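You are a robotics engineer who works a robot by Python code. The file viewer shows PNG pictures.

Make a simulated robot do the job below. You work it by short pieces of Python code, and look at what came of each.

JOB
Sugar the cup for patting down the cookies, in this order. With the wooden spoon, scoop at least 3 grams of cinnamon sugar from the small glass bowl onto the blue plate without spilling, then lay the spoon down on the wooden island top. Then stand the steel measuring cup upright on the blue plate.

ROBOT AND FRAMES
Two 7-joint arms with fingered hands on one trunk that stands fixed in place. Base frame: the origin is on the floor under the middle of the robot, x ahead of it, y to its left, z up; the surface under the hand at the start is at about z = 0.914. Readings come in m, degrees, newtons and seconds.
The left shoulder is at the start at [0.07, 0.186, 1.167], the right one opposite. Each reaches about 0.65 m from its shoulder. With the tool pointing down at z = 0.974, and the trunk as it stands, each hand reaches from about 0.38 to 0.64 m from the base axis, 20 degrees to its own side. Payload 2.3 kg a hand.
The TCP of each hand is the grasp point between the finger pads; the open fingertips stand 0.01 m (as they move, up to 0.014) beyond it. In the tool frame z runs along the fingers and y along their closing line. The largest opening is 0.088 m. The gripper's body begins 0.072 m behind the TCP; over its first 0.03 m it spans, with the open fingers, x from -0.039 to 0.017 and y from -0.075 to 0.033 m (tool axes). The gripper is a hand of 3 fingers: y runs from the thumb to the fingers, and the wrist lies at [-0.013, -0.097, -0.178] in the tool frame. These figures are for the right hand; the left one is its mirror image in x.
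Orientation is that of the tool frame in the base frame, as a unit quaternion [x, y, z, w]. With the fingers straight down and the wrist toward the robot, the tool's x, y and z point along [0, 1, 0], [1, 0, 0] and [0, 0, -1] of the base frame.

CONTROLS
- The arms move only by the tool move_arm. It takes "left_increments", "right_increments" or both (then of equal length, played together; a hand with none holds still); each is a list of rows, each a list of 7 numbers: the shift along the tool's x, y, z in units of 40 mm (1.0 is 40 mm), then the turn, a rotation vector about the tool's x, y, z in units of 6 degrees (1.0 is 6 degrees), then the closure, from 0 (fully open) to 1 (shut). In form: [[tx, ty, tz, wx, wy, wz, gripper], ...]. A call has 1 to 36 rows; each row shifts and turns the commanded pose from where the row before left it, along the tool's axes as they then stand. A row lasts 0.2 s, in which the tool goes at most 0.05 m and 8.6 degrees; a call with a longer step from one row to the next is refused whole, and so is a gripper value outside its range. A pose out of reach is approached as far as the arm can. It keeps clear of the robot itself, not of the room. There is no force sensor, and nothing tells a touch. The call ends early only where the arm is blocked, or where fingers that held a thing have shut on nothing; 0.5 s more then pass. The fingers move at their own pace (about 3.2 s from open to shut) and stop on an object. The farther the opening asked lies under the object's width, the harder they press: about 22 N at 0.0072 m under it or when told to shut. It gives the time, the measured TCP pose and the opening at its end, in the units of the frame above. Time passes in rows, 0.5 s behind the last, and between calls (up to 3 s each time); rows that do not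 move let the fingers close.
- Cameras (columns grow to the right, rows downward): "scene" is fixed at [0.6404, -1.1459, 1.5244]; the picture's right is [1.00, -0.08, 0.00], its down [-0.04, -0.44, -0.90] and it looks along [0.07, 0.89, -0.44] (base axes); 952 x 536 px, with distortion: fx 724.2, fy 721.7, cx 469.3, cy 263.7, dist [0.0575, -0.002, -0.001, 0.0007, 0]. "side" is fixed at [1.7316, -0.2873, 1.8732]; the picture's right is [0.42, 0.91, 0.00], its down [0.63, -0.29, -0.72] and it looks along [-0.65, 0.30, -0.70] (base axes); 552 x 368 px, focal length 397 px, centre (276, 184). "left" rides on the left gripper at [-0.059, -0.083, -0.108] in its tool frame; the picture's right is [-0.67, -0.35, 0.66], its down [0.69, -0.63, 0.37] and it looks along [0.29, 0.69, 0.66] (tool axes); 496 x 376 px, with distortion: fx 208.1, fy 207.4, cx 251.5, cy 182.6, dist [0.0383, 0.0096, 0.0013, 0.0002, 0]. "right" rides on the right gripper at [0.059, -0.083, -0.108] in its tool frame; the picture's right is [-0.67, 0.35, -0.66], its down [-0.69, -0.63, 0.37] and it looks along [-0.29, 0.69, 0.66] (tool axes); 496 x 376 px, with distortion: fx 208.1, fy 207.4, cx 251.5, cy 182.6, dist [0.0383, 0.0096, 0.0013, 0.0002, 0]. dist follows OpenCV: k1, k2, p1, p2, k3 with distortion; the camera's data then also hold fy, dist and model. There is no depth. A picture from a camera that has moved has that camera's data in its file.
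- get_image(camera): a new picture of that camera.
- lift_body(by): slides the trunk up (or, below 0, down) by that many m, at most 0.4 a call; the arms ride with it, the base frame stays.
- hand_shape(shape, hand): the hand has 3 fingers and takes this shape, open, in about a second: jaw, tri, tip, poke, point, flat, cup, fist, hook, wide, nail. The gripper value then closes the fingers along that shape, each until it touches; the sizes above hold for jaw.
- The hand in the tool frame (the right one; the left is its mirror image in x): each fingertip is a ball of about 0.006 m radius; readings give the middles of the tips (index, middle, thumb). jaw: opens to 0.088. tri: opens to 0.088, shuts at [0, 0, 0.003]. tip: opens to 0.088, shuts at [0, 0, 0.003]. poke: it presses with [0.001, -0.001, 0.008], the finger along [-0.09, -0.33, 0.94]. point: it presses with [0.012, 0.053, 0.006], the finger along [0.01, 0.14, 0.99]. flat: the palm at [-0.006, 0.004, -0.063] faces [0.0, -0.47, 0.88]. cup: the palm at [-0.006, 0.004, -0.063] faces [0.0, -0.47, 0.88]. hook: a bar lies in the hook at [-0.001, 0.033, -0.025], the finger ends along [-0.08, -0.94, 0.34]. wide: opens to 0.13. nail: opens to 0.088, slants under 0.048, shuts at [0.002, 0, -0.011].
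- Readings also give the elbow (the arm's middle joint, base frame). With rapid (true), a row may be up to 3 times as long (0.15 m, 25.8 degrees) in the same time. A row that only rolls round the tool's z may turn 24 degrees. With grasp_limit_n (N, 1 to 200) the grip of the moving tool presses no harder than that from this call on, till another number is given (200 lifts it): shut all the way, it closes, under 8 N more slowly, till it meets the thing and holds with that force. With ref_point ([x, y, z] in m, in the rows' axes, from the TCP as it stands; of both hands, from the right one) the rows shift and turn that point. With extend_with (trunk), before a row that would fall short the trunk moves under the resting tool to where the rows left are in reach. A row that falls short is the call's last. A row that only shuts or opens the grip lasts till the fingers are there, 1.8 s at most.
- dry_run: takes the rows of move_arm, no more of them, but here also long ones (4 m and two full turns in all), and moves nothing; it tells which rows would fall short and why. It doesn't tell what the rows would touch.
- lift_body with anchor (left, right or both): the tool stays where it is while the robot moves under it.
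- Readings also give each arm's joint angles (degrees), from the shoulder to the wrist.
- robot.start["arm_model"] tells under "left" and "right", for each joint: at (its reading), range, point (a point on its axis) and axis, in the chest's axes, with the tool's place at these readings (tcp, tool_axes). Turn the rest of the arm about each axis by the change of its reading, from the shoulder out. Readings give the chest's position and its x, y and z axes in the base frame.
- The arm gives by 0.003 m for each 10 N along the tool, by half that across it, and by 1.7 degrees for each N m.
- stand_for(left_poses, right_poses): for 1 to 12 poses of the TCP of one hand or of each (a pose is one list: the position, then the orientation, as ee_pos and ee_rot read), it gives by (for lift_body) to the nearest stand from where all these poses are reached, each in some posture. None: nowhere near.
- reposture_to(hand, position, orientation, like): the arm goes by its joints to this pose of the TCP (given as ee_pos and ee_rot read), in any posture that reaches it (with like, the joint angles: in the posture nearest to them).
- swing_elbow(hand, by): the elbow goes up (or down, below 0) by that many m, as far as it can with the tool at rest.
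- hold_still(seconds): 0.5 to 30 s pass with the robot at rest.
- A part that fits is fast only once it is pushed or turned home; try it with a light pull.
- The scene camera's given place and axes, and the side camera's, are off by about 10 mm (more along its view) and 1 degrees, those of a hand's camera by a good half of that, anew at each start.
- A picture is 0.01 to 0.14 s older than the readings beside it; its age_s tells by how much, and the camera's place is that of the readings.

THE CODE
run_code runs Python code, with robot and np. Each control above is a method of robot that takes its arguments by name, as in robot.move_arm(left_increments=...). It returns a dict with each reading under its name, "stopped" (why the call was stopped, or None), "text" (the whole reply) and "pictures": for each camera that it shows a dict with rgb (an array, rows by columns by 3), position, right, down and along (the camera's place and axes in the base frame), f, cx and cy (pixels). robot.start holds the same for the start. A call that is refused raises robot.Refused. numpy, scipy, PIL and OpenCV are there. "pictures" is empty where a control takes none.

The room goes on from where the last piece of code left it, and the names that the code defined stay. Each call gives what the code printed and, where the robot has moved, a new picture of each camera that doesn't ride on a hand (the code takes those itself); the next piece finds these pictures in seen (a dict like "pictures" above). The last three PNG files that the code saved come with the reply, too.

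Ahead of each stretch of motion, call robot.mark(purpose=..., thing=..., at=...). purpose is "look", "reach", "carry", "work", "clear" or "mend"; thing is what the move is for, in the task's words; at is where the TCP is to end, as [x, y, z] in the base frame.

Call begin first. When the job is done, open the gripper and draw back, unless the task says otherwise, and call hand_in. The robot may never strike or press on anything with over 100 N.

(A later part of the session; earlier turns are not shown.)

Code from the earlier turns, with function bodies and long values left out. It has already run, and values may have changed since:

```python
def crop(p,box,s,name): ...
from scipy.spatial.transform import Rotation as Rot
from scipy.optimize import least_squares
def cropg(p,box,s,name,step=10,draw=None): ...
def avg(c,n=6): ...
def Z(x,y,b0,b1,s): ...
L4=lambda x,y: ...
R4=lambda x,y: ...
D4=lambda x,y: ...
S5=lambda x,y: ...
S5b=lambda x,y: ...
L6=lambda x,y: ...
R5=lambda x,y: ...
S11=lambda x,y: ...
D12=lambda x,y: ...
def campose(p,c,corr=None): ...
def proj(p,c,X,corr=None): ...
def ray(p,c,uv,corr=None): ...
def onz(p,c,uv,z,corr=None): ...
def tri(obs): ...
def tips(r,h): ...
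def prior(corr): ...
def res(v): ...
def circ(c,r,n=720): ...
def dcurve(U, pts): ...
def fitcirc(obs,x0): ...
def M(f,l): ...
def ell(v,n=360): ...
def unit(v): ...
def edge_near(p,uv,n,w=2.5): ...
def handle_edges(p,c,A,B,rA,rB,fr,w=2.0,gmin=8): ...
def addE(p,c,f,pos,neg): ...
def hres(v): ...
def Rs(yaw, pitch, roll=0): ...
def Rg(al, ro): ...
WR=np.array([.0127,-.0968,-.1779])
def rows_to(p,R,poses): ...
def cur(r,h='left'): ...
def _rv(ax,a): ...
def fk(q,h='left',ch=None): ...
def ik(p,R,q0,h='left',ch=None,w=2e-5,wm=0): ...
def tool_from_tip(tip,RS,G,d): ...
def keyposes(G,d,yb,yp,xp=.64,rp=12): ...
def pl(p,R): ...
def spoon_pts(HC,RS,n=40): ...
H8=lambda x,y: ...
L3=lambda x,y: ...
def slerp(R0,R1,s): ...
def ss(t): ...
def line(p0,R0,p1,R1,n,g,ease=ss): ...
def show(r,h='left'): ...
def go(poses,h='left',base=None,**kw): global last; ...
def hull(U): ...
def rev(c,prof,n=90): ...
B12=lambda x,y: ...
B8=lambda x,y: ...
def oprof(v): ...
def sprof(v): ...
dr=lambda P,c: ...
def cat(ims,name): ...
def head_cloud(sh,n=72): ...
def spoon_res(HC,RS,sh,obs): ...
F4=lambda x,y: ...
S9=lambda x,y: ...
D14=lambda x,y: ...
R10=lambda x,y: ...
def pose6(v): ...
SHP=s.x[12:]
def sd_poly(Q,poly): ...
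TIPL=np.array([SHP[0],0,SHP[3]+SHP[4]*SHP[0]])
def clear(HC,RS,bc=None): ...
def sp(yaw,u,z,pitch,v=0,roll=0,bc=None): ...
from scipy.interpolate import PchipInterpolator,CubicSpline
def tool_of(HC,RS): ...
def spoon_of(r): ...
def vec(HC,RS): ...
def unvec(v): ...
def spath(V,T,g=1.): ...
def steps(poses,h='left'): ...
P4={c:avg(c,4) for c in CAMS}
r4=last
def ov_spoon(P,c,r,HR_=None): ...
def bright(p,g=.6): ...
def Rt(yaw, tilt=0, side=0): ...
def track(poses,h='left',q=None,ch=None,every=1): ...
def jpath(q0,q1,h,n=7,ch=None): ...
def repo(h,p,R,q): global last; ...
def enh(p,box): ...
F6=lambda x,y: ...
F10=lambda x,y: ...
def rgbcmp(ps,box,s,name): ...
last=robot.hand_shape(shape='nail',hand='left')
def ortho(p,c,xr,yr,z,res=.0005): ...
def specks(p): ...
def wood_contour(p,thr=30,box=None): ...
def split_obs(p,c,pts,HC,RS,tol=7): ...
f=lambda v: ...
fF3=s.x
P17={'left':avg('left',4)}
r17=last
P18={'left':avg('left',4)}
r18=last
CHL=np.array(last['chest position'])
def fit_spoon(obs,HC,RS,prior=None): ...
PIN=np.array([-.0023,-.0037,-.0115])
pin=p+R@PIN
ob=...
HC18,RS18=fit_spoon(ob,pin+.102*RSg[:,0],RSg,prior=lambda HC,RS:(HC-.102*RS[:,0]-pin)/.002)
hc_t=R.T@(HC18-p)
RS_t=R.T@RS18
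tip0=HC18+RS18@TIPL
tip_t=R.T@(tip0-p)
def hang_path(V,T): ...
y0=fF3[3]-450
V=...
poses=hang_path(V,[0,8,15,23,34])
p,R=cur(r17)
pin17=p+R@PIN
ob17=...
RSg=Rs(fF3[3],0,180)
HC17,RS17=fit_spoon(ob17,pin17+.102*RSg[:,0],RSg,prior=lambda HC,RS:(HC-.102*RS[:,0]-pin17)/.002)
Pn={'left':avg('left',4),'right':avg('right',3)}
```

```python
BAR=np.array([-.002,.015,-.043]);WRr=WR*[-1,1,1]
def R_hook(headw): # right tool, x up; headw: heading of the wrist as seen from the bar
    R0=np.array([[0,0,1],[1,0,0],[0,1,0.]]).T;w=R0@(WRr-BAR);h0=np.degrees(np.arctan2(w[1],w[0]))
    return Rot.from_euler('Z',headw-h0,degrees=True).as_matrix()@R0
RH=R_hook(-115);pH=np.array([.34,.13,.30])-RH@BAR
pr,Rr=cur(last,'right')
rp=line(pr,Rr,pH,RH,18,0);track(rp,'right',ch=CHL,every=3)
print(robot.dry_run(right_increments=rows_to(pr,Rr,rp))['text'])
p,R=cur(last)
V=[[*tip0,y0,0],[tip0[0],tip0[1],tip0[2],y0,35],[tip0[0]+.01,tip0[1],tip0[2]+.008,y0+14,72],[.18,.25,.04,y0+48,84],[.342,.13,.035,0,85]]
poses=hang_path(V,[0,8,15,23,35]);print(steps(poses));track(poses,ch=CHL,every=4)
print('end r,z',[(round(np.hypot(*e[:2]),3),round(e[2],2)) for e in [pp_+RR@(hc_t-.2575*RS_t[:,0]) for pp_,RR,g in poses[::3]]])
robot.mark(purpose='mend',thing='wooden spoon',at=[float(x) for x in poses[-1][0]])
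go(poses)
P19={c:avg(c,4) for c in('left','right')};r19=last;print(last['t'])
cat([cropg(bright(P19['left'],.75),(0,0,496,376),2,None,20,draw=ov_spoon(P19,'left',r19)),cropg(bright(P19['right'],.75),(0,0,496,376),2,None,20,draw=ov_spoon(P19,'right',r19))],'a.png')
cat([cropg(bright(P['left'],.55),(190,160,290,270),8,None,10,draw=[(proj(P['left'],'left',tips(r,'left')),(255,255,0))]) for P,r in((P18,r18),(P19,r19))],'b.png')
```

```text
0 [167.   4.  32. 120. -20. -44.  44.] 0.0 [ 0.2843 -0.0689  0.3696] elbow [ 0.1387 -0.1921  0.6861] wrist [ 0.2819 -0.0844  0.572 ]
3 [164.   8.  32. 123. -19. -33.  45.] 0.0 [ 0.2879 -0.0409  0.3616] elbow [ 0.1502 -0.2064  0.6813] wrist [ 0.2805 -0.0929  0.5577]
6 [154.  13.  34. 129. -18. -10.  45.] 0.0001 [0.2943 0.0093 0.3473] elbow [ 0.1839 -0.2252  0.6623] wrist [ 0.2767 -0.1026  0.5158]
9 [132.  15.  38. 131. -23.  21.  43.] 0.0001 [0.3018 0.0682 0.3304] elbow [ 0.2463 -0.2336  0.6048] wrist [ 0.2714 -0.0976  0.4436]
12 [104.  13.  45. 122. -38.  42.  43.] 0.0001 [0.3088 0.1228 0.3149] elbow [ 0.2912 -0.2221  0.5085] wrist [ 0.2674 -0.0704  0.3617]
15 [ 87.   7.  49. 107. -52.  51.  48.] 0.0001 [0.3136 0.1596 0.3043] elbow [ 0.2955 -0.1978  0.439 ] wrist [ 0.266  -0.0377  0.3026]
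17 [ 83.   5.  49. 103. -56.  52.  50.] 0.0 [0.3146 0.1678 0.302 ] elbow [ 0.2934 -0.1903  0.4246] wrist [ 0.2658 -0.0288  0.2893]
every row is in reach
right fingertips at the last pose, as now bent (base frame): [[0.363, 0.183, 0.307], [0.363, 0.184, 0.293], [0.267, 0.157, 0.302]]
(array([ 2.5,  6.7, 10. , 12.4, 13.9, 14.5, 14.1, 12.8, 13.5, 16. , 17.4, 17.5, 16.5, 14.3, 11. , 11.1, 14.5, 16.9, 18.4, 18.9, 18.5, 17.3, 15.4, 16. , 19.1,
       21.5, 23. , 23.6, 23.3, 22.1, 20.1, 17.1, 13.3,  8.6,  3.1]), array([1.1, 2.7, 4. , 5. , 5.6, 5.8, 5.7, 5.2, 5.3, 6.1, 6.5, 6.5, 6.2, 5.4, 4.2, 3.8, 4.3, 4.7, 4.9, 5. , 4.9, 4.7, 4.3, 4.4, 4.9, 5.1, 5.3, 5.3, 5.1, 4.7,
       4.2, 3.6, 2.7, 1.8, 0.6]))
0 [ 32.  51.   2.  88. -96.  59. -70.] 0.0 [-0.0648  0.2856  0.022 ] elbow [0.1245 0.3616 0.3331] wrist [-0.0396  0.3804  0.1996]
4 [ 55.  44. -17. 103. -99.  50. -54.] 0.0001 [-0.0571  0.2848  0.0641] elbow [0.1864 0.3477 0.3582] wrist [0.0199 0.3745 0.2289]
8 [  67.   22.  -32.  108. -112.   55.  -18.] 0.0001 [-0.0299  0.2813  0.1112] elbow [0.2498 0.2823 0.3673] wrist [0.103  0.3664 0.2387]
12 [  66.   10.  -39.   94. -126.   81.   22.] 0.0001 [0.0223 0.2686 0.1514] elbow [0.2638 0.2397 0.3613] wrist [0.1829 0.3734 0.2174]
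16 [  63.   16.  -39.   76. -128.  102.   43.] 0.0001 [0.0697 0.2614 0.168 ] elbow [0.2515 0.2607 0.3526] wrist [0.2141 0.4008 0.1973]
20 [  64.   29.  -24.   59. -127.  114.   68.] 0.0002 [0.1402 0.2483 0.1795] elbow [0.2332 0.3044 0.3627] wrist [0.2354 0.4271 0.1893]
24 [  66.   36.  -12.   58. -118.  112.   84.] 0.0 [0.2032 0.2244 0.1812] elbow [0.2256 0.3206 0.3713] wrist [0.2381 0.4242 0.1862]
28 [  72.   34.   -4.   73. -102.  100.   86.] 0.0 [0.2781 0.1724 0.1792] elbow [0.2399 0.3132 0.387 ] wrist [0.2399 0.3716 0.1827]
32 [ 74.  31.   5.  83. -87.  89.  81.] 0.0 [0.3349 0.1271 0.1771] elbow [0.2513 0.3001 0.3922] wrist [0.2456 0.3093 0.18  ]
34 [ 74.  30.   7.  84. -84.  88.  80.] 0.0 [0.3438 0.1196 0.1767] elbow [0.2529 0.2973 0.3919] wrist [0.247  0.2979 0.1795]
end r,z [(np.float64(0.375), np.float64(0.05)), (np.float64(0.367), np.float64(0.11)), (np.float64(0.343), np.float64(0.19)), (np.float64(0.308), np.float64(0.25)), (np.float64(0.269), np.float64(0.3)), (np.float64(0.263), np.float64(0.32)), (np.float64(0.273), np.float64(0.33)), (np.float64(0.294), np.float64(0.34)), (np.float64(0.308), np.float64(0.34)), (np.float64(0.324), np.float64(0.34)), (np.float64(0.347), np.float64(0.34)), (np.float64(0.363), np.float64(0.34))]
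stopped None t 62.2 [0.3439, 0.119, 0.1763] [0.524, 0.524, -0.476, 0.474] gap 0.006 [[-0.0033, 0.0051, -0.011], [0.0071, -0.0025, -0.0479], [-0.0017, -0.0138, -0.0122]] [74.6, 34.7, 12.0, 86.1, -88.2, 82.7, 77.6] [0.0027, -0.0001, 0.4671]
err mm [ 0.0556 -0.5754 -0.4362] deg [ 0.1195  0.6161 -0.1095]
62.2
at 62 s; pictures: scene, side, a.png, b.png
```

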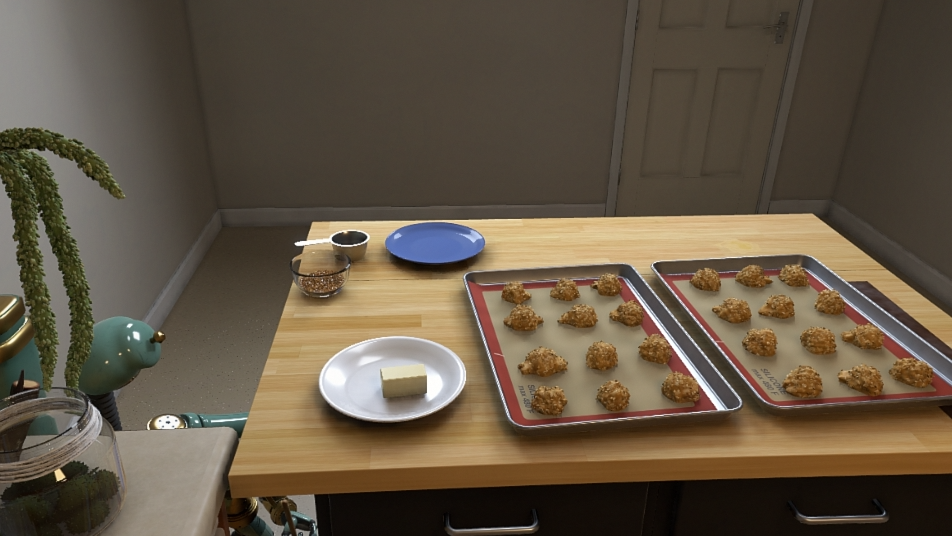

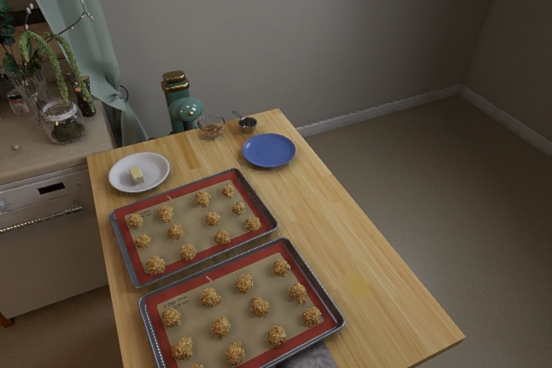

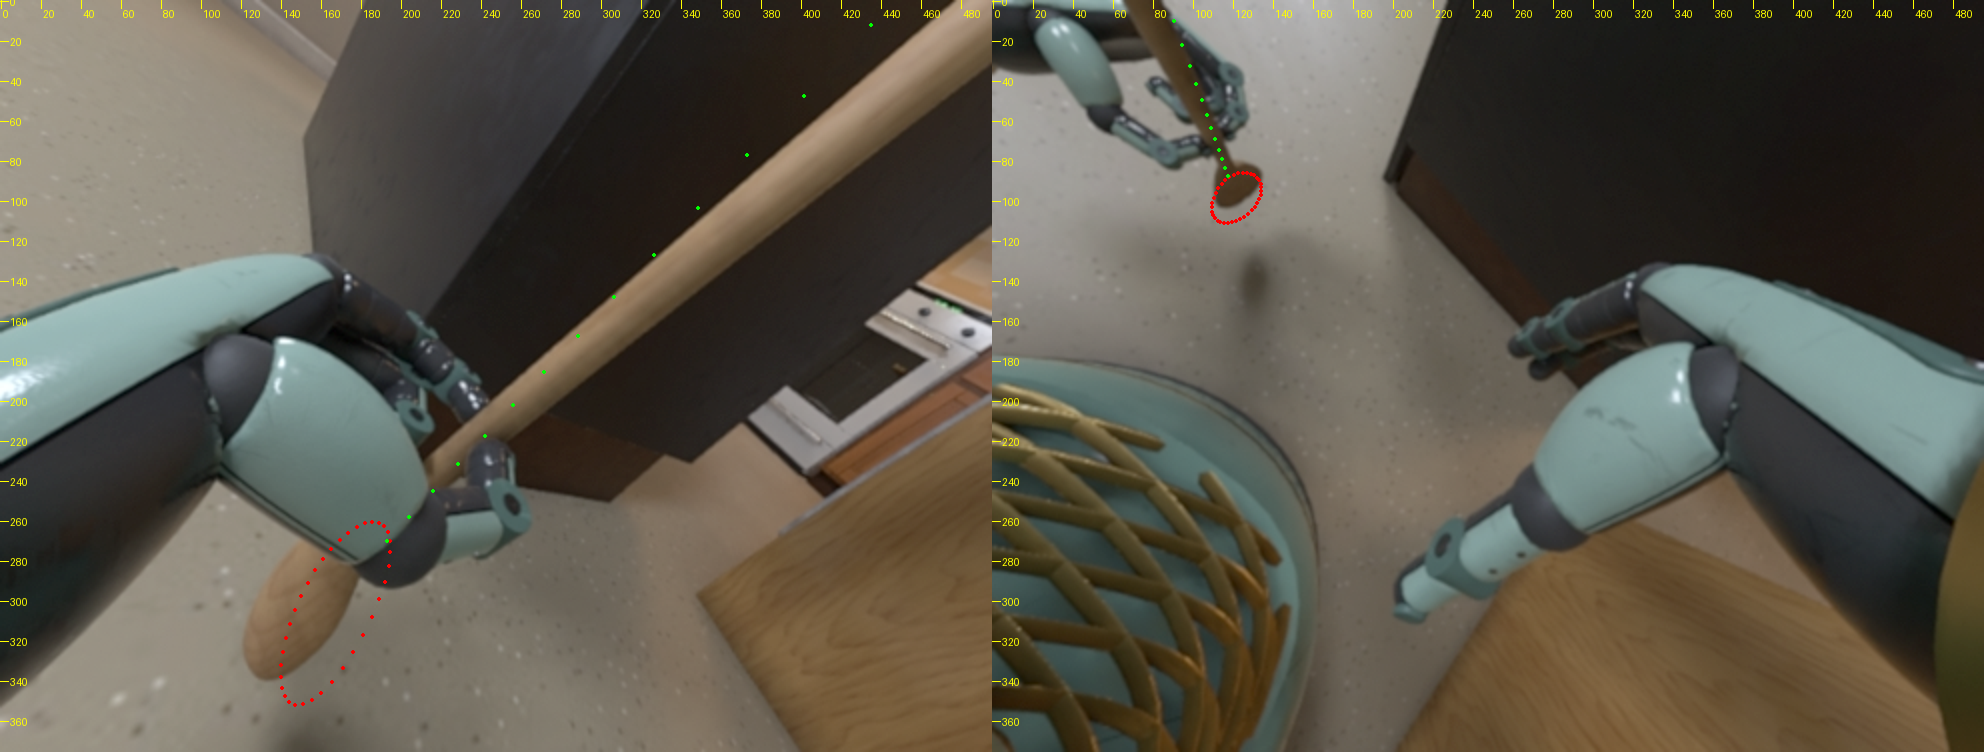

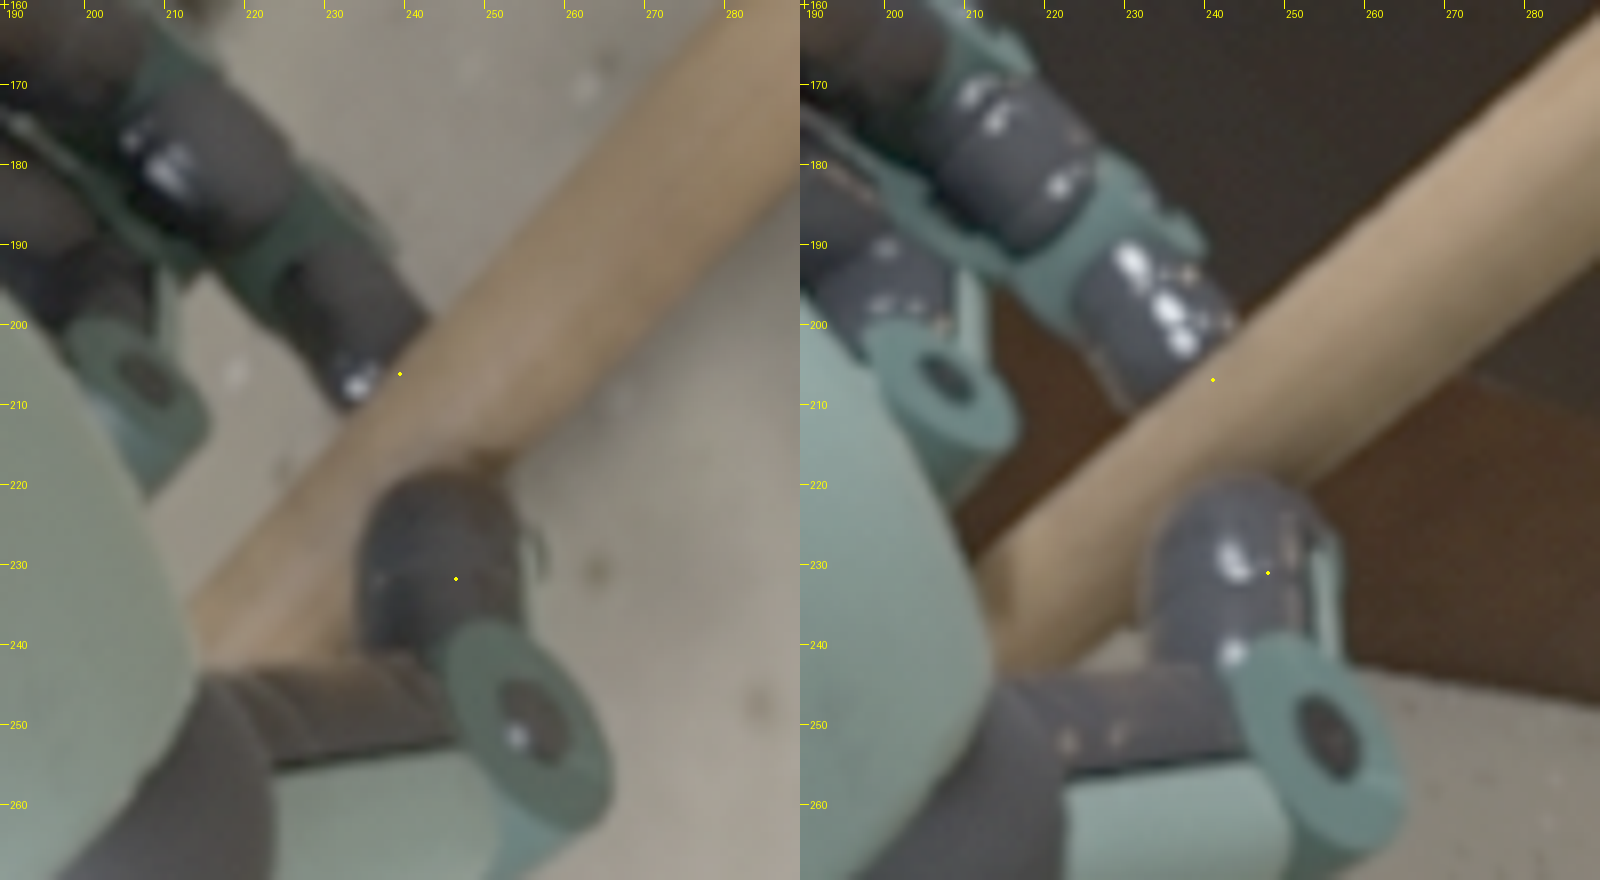

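```python
Pn={c:avg(c,6) for c in('left','right')}
cropg(bright(Pn['right'],.6),(50,0,150,115),10,'a.png',10)
cropg(bright(Pn['left'],.75),(100,0,496,376),4,'b.png',20)
rgbcmp([P19['left'],Pn['left'],Pn['left']],(100,0,496,376),2,'c.png')
```

```text
at 62 s; pictures: a.png, b.png, c.png
```

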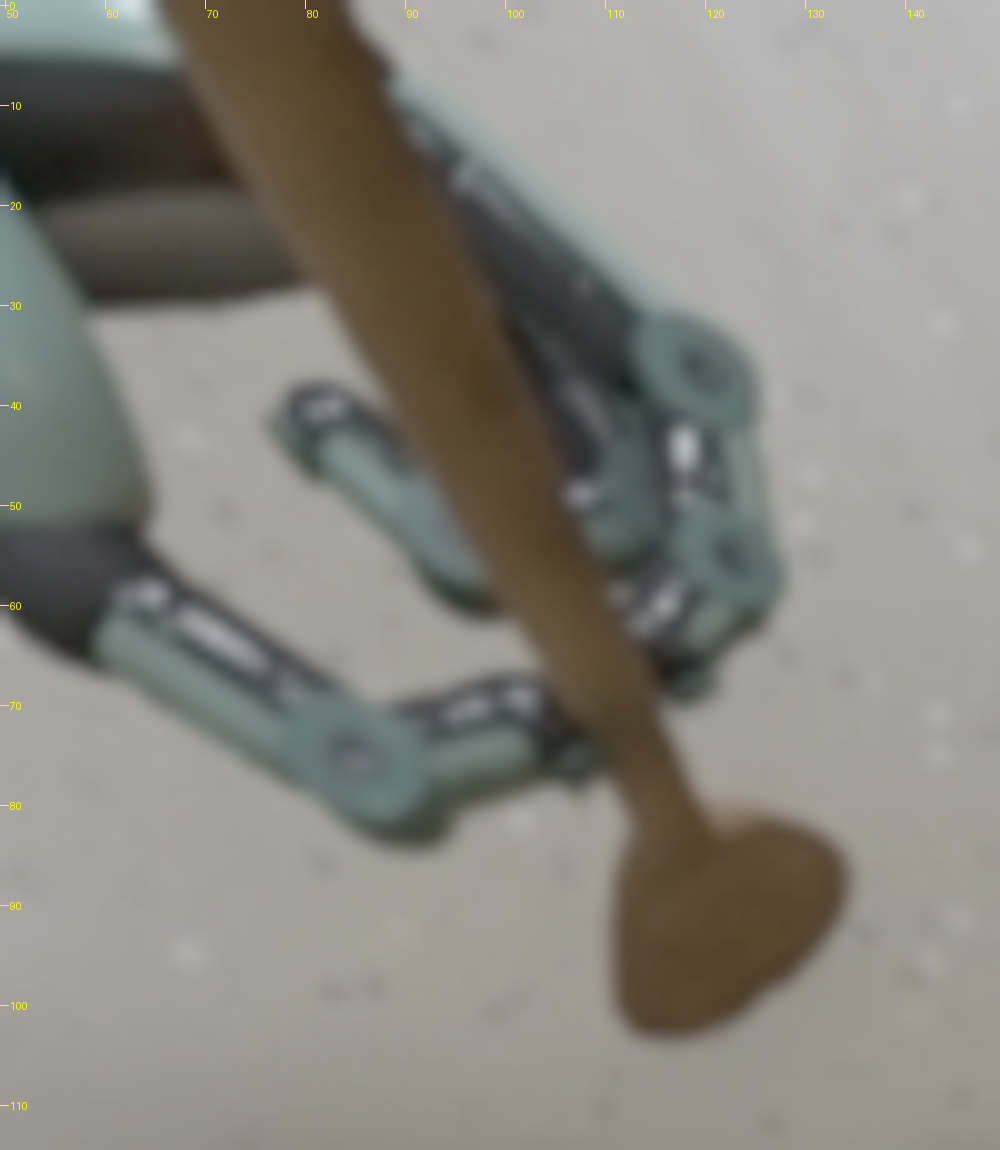

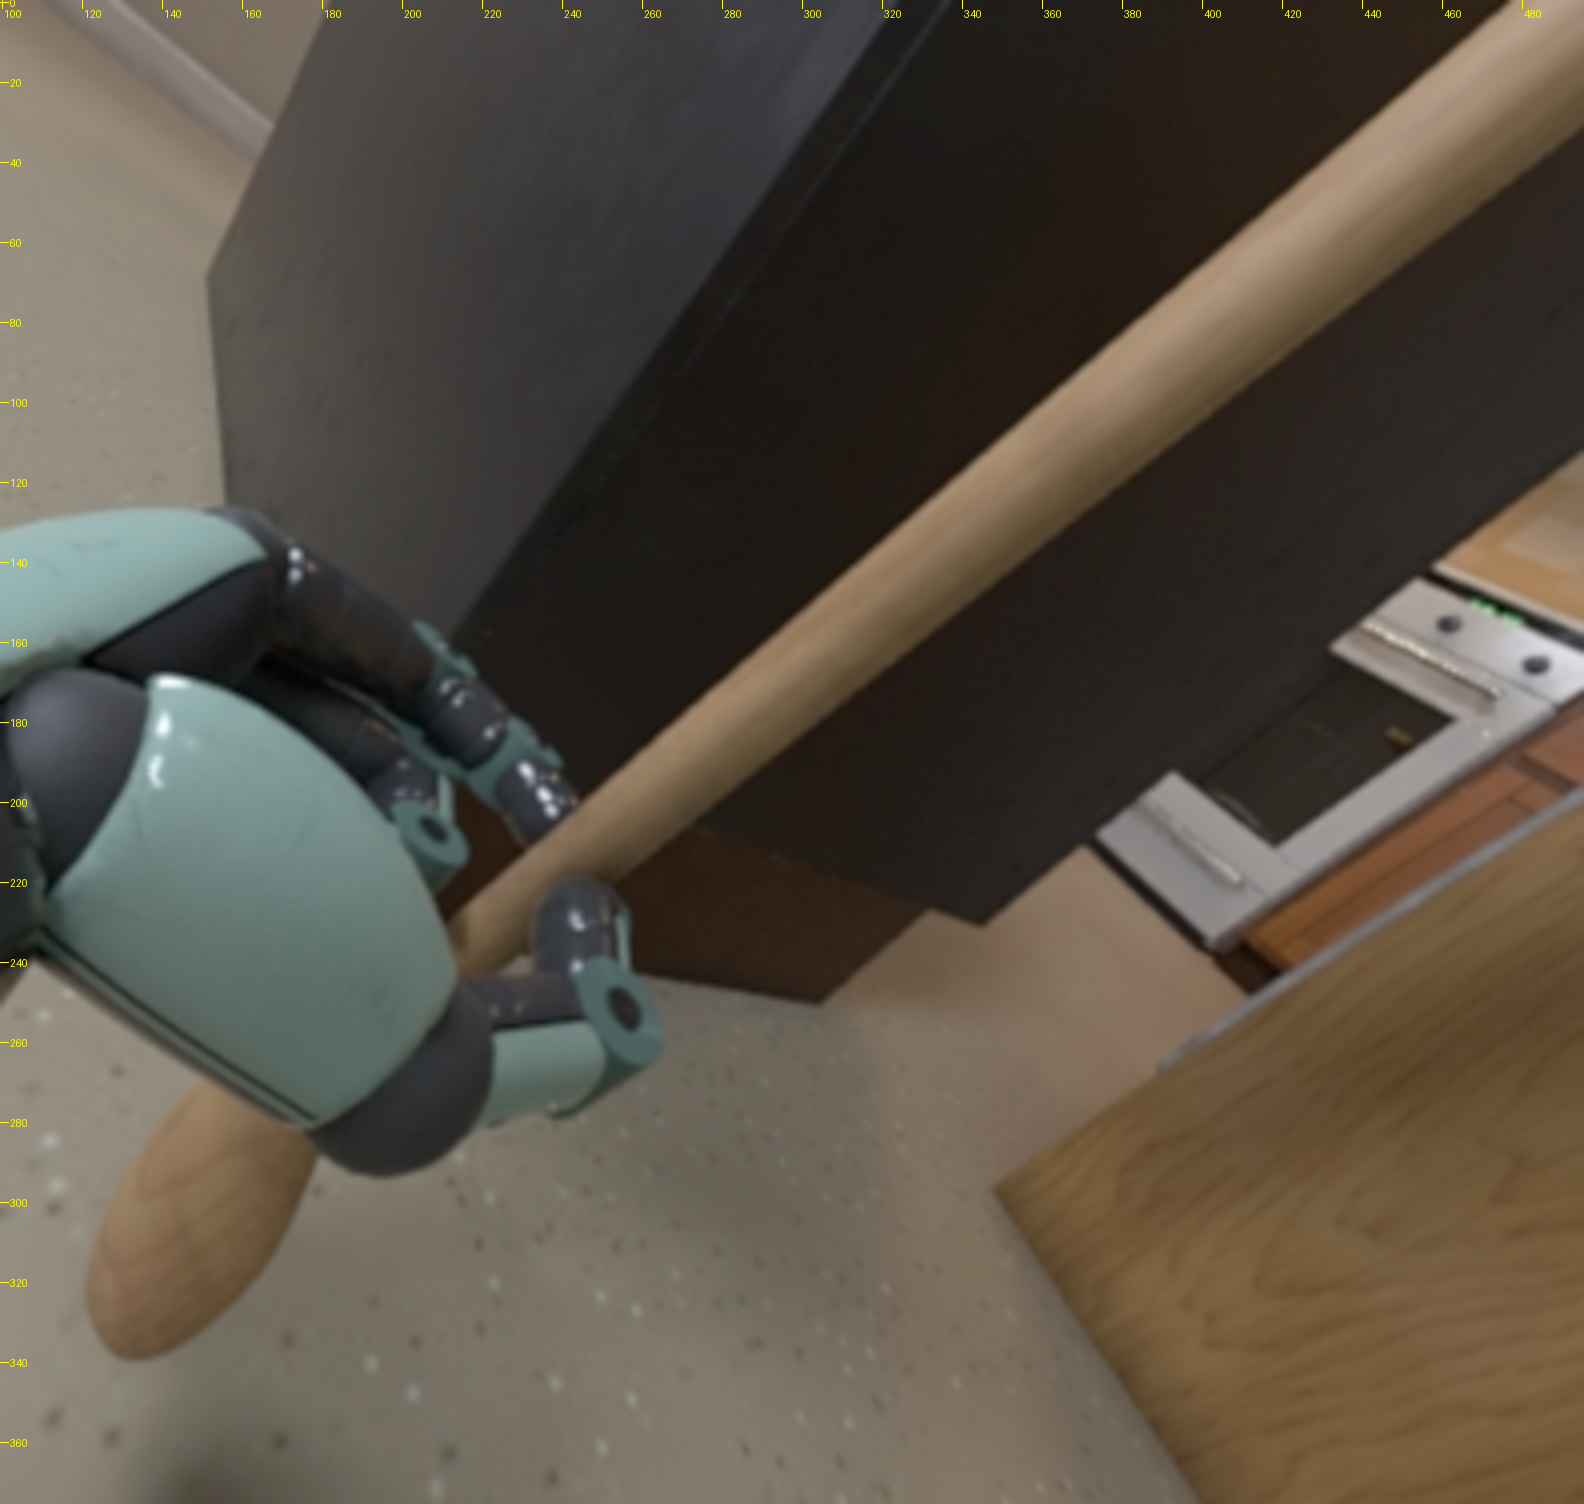

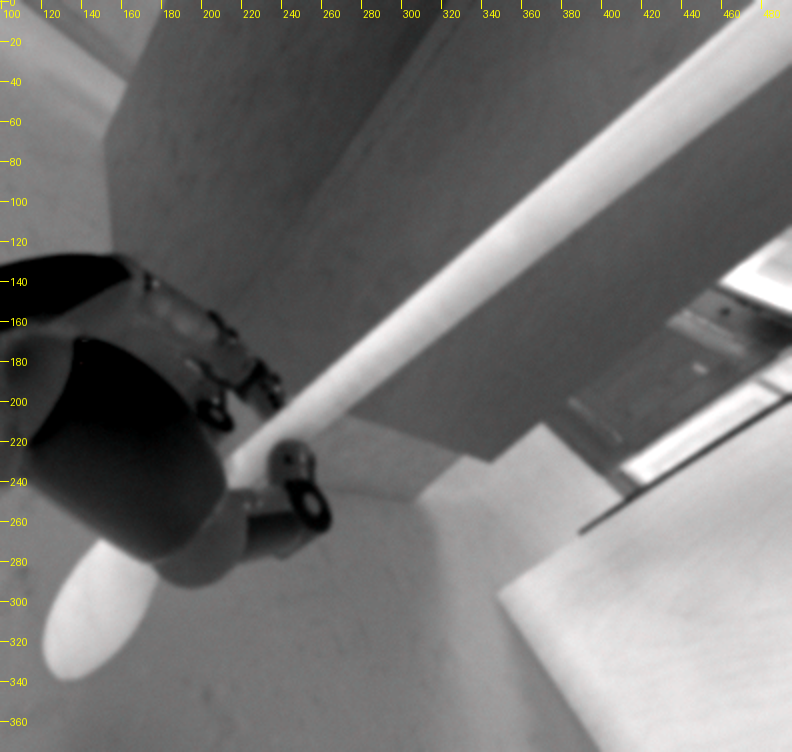

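```python
G4=lambda x,y:Z(x,y,100,0,4);G10=lambda x,y:Z(x,y,50,0,10)
ob19=[('handle',Pn['left'],'left',M(G4,[(600,787),(700,700),(850,570),(1000,440),(1150,310),(1300,180),(1490,15),(650,855),(800,738),(950,620),(1100,502),(1250,385),(1400,268),(1570,135)])),
('head',Pn['left'],'left',M(G4,[(185,1105),(140,1160),(100,1230),(86,1295),(100,1342),(138,1360),(200,1332),(262,1263),(302,1195)])),
('handle',Pn['right'],'right',M(G10,[(170,35),(335,310),(380,385),(520,615),(620,790),(348,10),(675,740)])),
('head',Pn['right'],'right',M(G10,[(612,900),(615,990),(665,1042),(730,1020),(800,965),(850,880),(825,825),(760,803)]))]
HC19,RS19=fit_spoon(ob19,*spoon_of(r19));p,R=cur(r19)
print(HC19,RS19,'pin',R.T@(HC19-.102*RS19[:,0]-p),'end',HC19-.2575*RS19[:,0]);hc_t=R.T@(HC19-p);RS_t=R.T@RS19;print(RS_t)
def G_hook(phi): # right tool in the spoon frame; wrist phi degrees to the spoon's right of its face
    R0=np.array([[-1,0,0],[0,1,0],[0,0,-1.]]).T;w=R0@(WRr-BAR);f0=np.degrees(np.arctan2(-w[1],w[2]))
    return Rot.from_euler('X',phi-f0,degrees=True).as_matrix()@R0
RH=RS19@G_hook(25);pH=HC19-.215*RS19[:,0]-RH@BAR;print(pH,RH,'wrist',pH+RH@WRr)
pHp=pH-RH@np.array([0,-.035,.07]);print(pHp,pHp+RH@WRr)
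robot.mark(purpose='mend',thing='wooden spoon',at=[float(x) for x in pH])
last=robot.hand_shape(shape='hook',hand='right');show(last,'right')
P20={c:avg(c,1) for c in('left','right')};r20=last
pr,Rr=cur(last,'right');rp=line(pr,Rr,pHp,RH,17,1.);print(steps(rp,'right'));track(rp,'right',ch=CHL,every=4)
go(rp,'right')
P21={c:avg(c,4) for c in('left','right')};r21=last;show(last)
cat([cropg(bright(P20['right'],.75),(0,0,496,376),2,None,20),cropg(bright(P21['right'],.75),(0,0,496,376),2,None,20,draw=ov_spoon(P21,'right',r21))],'a.png')
cropg(bright(P21['left'],.75),(100,0,496,376),4,'b.png',20,draw=ov_spoon(P21,'left',r21)+[(proj(P21['left'],'left',tips(last,'right')),(255,255,0))])
```

```text
rms 1.0029517470644826
[0.3507 0.1419 0.0749] [[ 0.0896  0.9959 -0.0121]
 [ 0.0985 -0.021  -0.9949]
 [-0.9911  0.0879 -0.1   ]] pin [ 0.0016 -0.0024 -0.0127] end [0.3276 0.1165 0.3301]
[[ 0.9958 -0.0914  0.0022]
 [ 0.0915  0.9958 -0.01  ]
 [-0.0012  0.0102  0.9999]]
[0.3064 0.1586 0.2915] [[-0.0896  0.9666 -0.2401]
 [-0.0985  0.2313  0.9679]
 [ 0.9911  0.1104  0.0745]] wrist [ 0.2567 -0.0347  0.255 ]
[0.3571 0.099  0.2902] [ 0.3074 -0.0943  0.2536]
stopped None t 63.8 [0.2841, -0.071, 0.3702] [0.686, 0.686, -0.171, -0.171] gap 0.0399 [[0.0063, 0.0301, -0.0121], [-0.0089, 0.0343, -0.0068], [0.0415, 0.041, -0.0348]] [168.3, 4.3, 31.4, 121.4, -20.6, -44.3, 43.6] [0.0027, -0.0001, 0.4671]
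(array([ 2. ,  5.7,  8.9, 11.6, 13.8, 15.5, 16.8, 17.5, 17.8, 17.5, 16.8, 15.5, 13.8, 11.6,  8.9,  5.7,  2. ]), array([1. , 2.7, 4.3, 5.6, 6.7, 7.5, 8.1, 8.4, 8.6, 8.4, 8.1, 7.5, 6.7, 5.6, 4.3, 2.7, 1. ]))
0 [167.   4.  31. 120. -21. -44.  44.] 0.0 [ 0.2848 -0.0693  0.3694] elbow [ 0.139  -0.1928  0.686 ] wrist [ 0.2822 -0.0854  0.5717]
4 [160.  14.  30. 126. -21. -23.  43.] 0.0 [ 0.2993 -0.0355  0.3535] elbow [ 0.1646 -0.2304  0.6717] wrist [ 0.2853 -0.1163  0.5392]
8 [129.  30.  35. 130. -30.  12.  35.] 0.0001 [0.3238 0.0215 0.3267] elbow [ 0.2375 -0.2914  0.5829] wrist [ 0.2905 -0.1441  0.4394]
12 [ 83.  33.  56. 111. -74.  31.  53.] 0.0003 [0.3469 0.0752 0.3014] elbow [ 0.2677 -0.2952  0.4314] wrist [ 0.3001 -0.122   0.3127]
16 [ 71.  22.  58.  94. -90.  46.  68.] 0.0 [0.3571 0.099  0.2902] elbow [ 0.2711 -0.2568  0.3857] wrist [ 0.3072 -0.0944  0.2537]
stopped None t 68.3 [0.3581, 0.0996, 0.2897] [0.388, 0.558, 0.482, -0.553] gap 0.0001 [[0.0068, 0.0006, -0.0546], [-0.0085, -0.0018, -0.0576], [0.0328, 0.0437, -0.0373]] [63.5, 26.4, 68.7, 94.2, -98.6, 38.2, 68.7] [0.0021, 0.0008, 0.4681]
err mm [ 1.0246  0.6101 -0.463 ] deg [0.1646 0.1173 0.1037]
stopped None t 68.3 [0.3439, 0.1192, 0.1763] [0.524, 0.524, -0.476, 0.474] gap 0.0051 [[-0.0025, 0.0055, -0.0102], [0.0071, -0.0025, -0.0479], [-0.0019, -0.0138, -0.0126]] [74.3, 34.7, 12.2, 85.8, -88.3, 82.8, 77.7] [0.0021, 0.0008, 0.4681]
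at 68 s; pictures: scene, side, a.png, b.png
```

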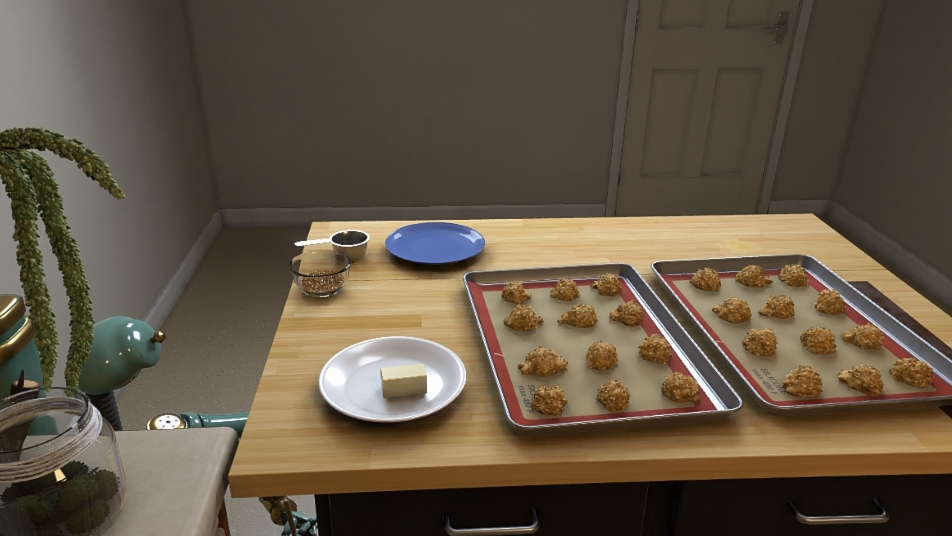

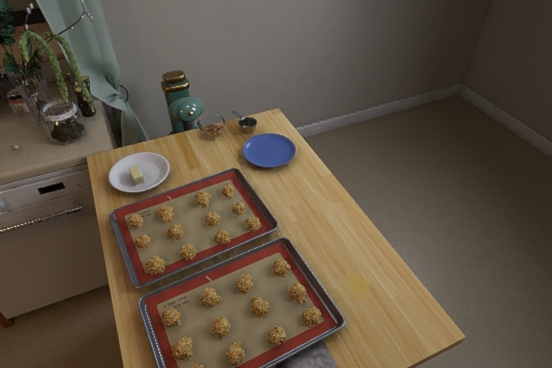

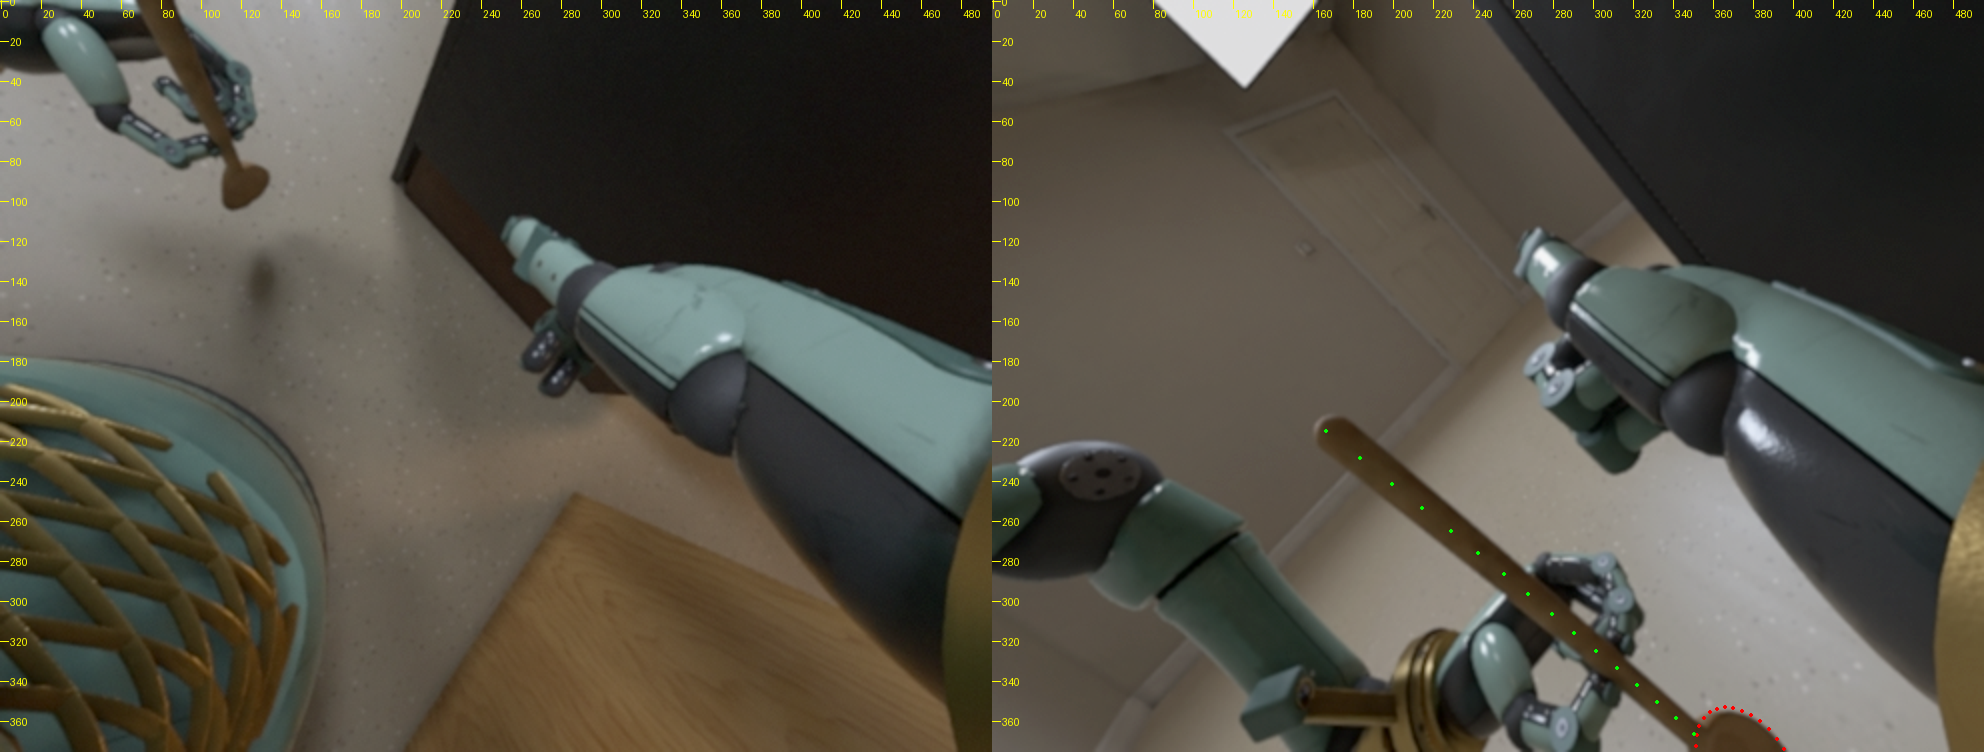

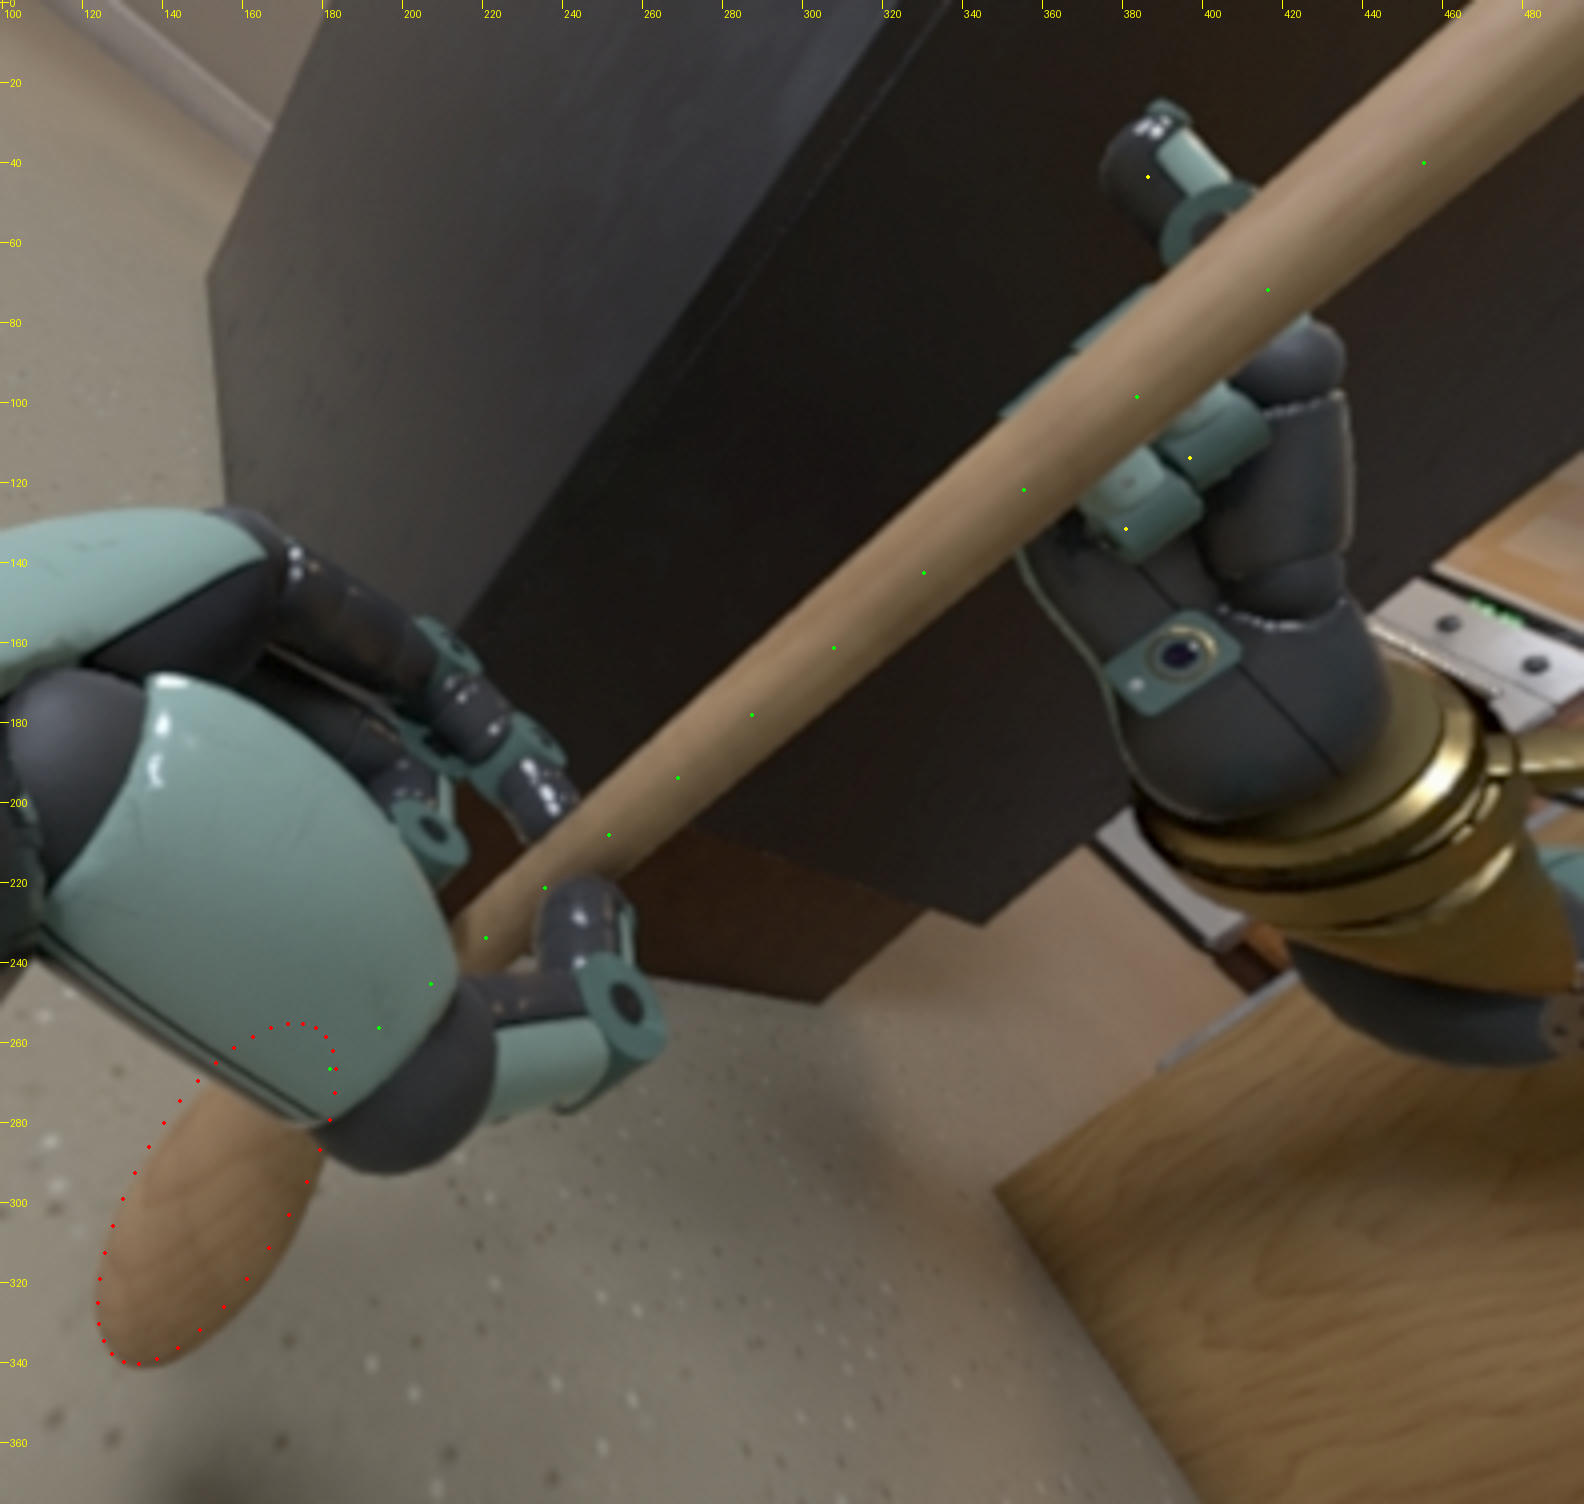

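```python
def tool_grid(P,c,r,h,x):
    p,R=cur(r,h);g=np.array([[x,y,z] for y in np.arange(-.02,.0601,.01) for z in np.arange(-.07,.001,.01)]);return proj(P[c],c,p+g@R.T)
cat([cropg(bright(P20['right'],.55),(245,100,385,245),6,None,10,draw=[(proj(P20['right'],'right',tips(r20,'right')),(255,255,0))]),cropg(bright(P21['right'],.55),(245,100,385,245),6,None,10,draw=[(proj(P21['right'],'right',tips(r21,'right')),(255,255,0))])],'a.png')
cropg(bright(P21['left'],.5),(335,15,465,215),7,'b.png',10)
def on_tool_x(p,c,uv,r,h,x):
    pp_,R=cur(r,h);t,D=ray(p,c,uv);t=R.T@(t-pp_);D=D@R;return t+D*((x-t[0])/D[:,0])[:,None]
# left hand (nail shape) seen from the right camera: index joints, thumb joints, curled middle finger
print(on_tool_x(Pn['right'],'right',M(G10,[(700,367),(730,555),(355,757)]),r19,'left',-.011))
print(on_tool_x(Pn['right'],'right',M(G10,[(310,425),(455,535),(620,475)]),r19,'left',.003))
Q5=lambda x,y:Z(x,y,0,60,5)
print('jaw shut',on_tool_x(P4['right'],'right',M(Q5,[(725,600),(665,412),(555,335),(455,308)]),r4,'left',-.014))
```

```text
[[-0.011   0.0336 -0.0296]
 [-0.011   0.0193 -0.013 ]
 [-0.011  -0.032  -0.0163]]
[[ 0.003  -0.0038 -0.0492]
 [ 0.003  -0.0008 -0.034 ]
 [ 0.003   0.0203 -0.0304]]
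jaw shut [[-0.014   0.0363 -0.0541]
 [-0.014   0.0409 -0.0036]
 [-0.014   0.0258  0.0189]
 [-0.014   0.0098  0.0263]]
at 68 s; pictures: a.png, b.png
```

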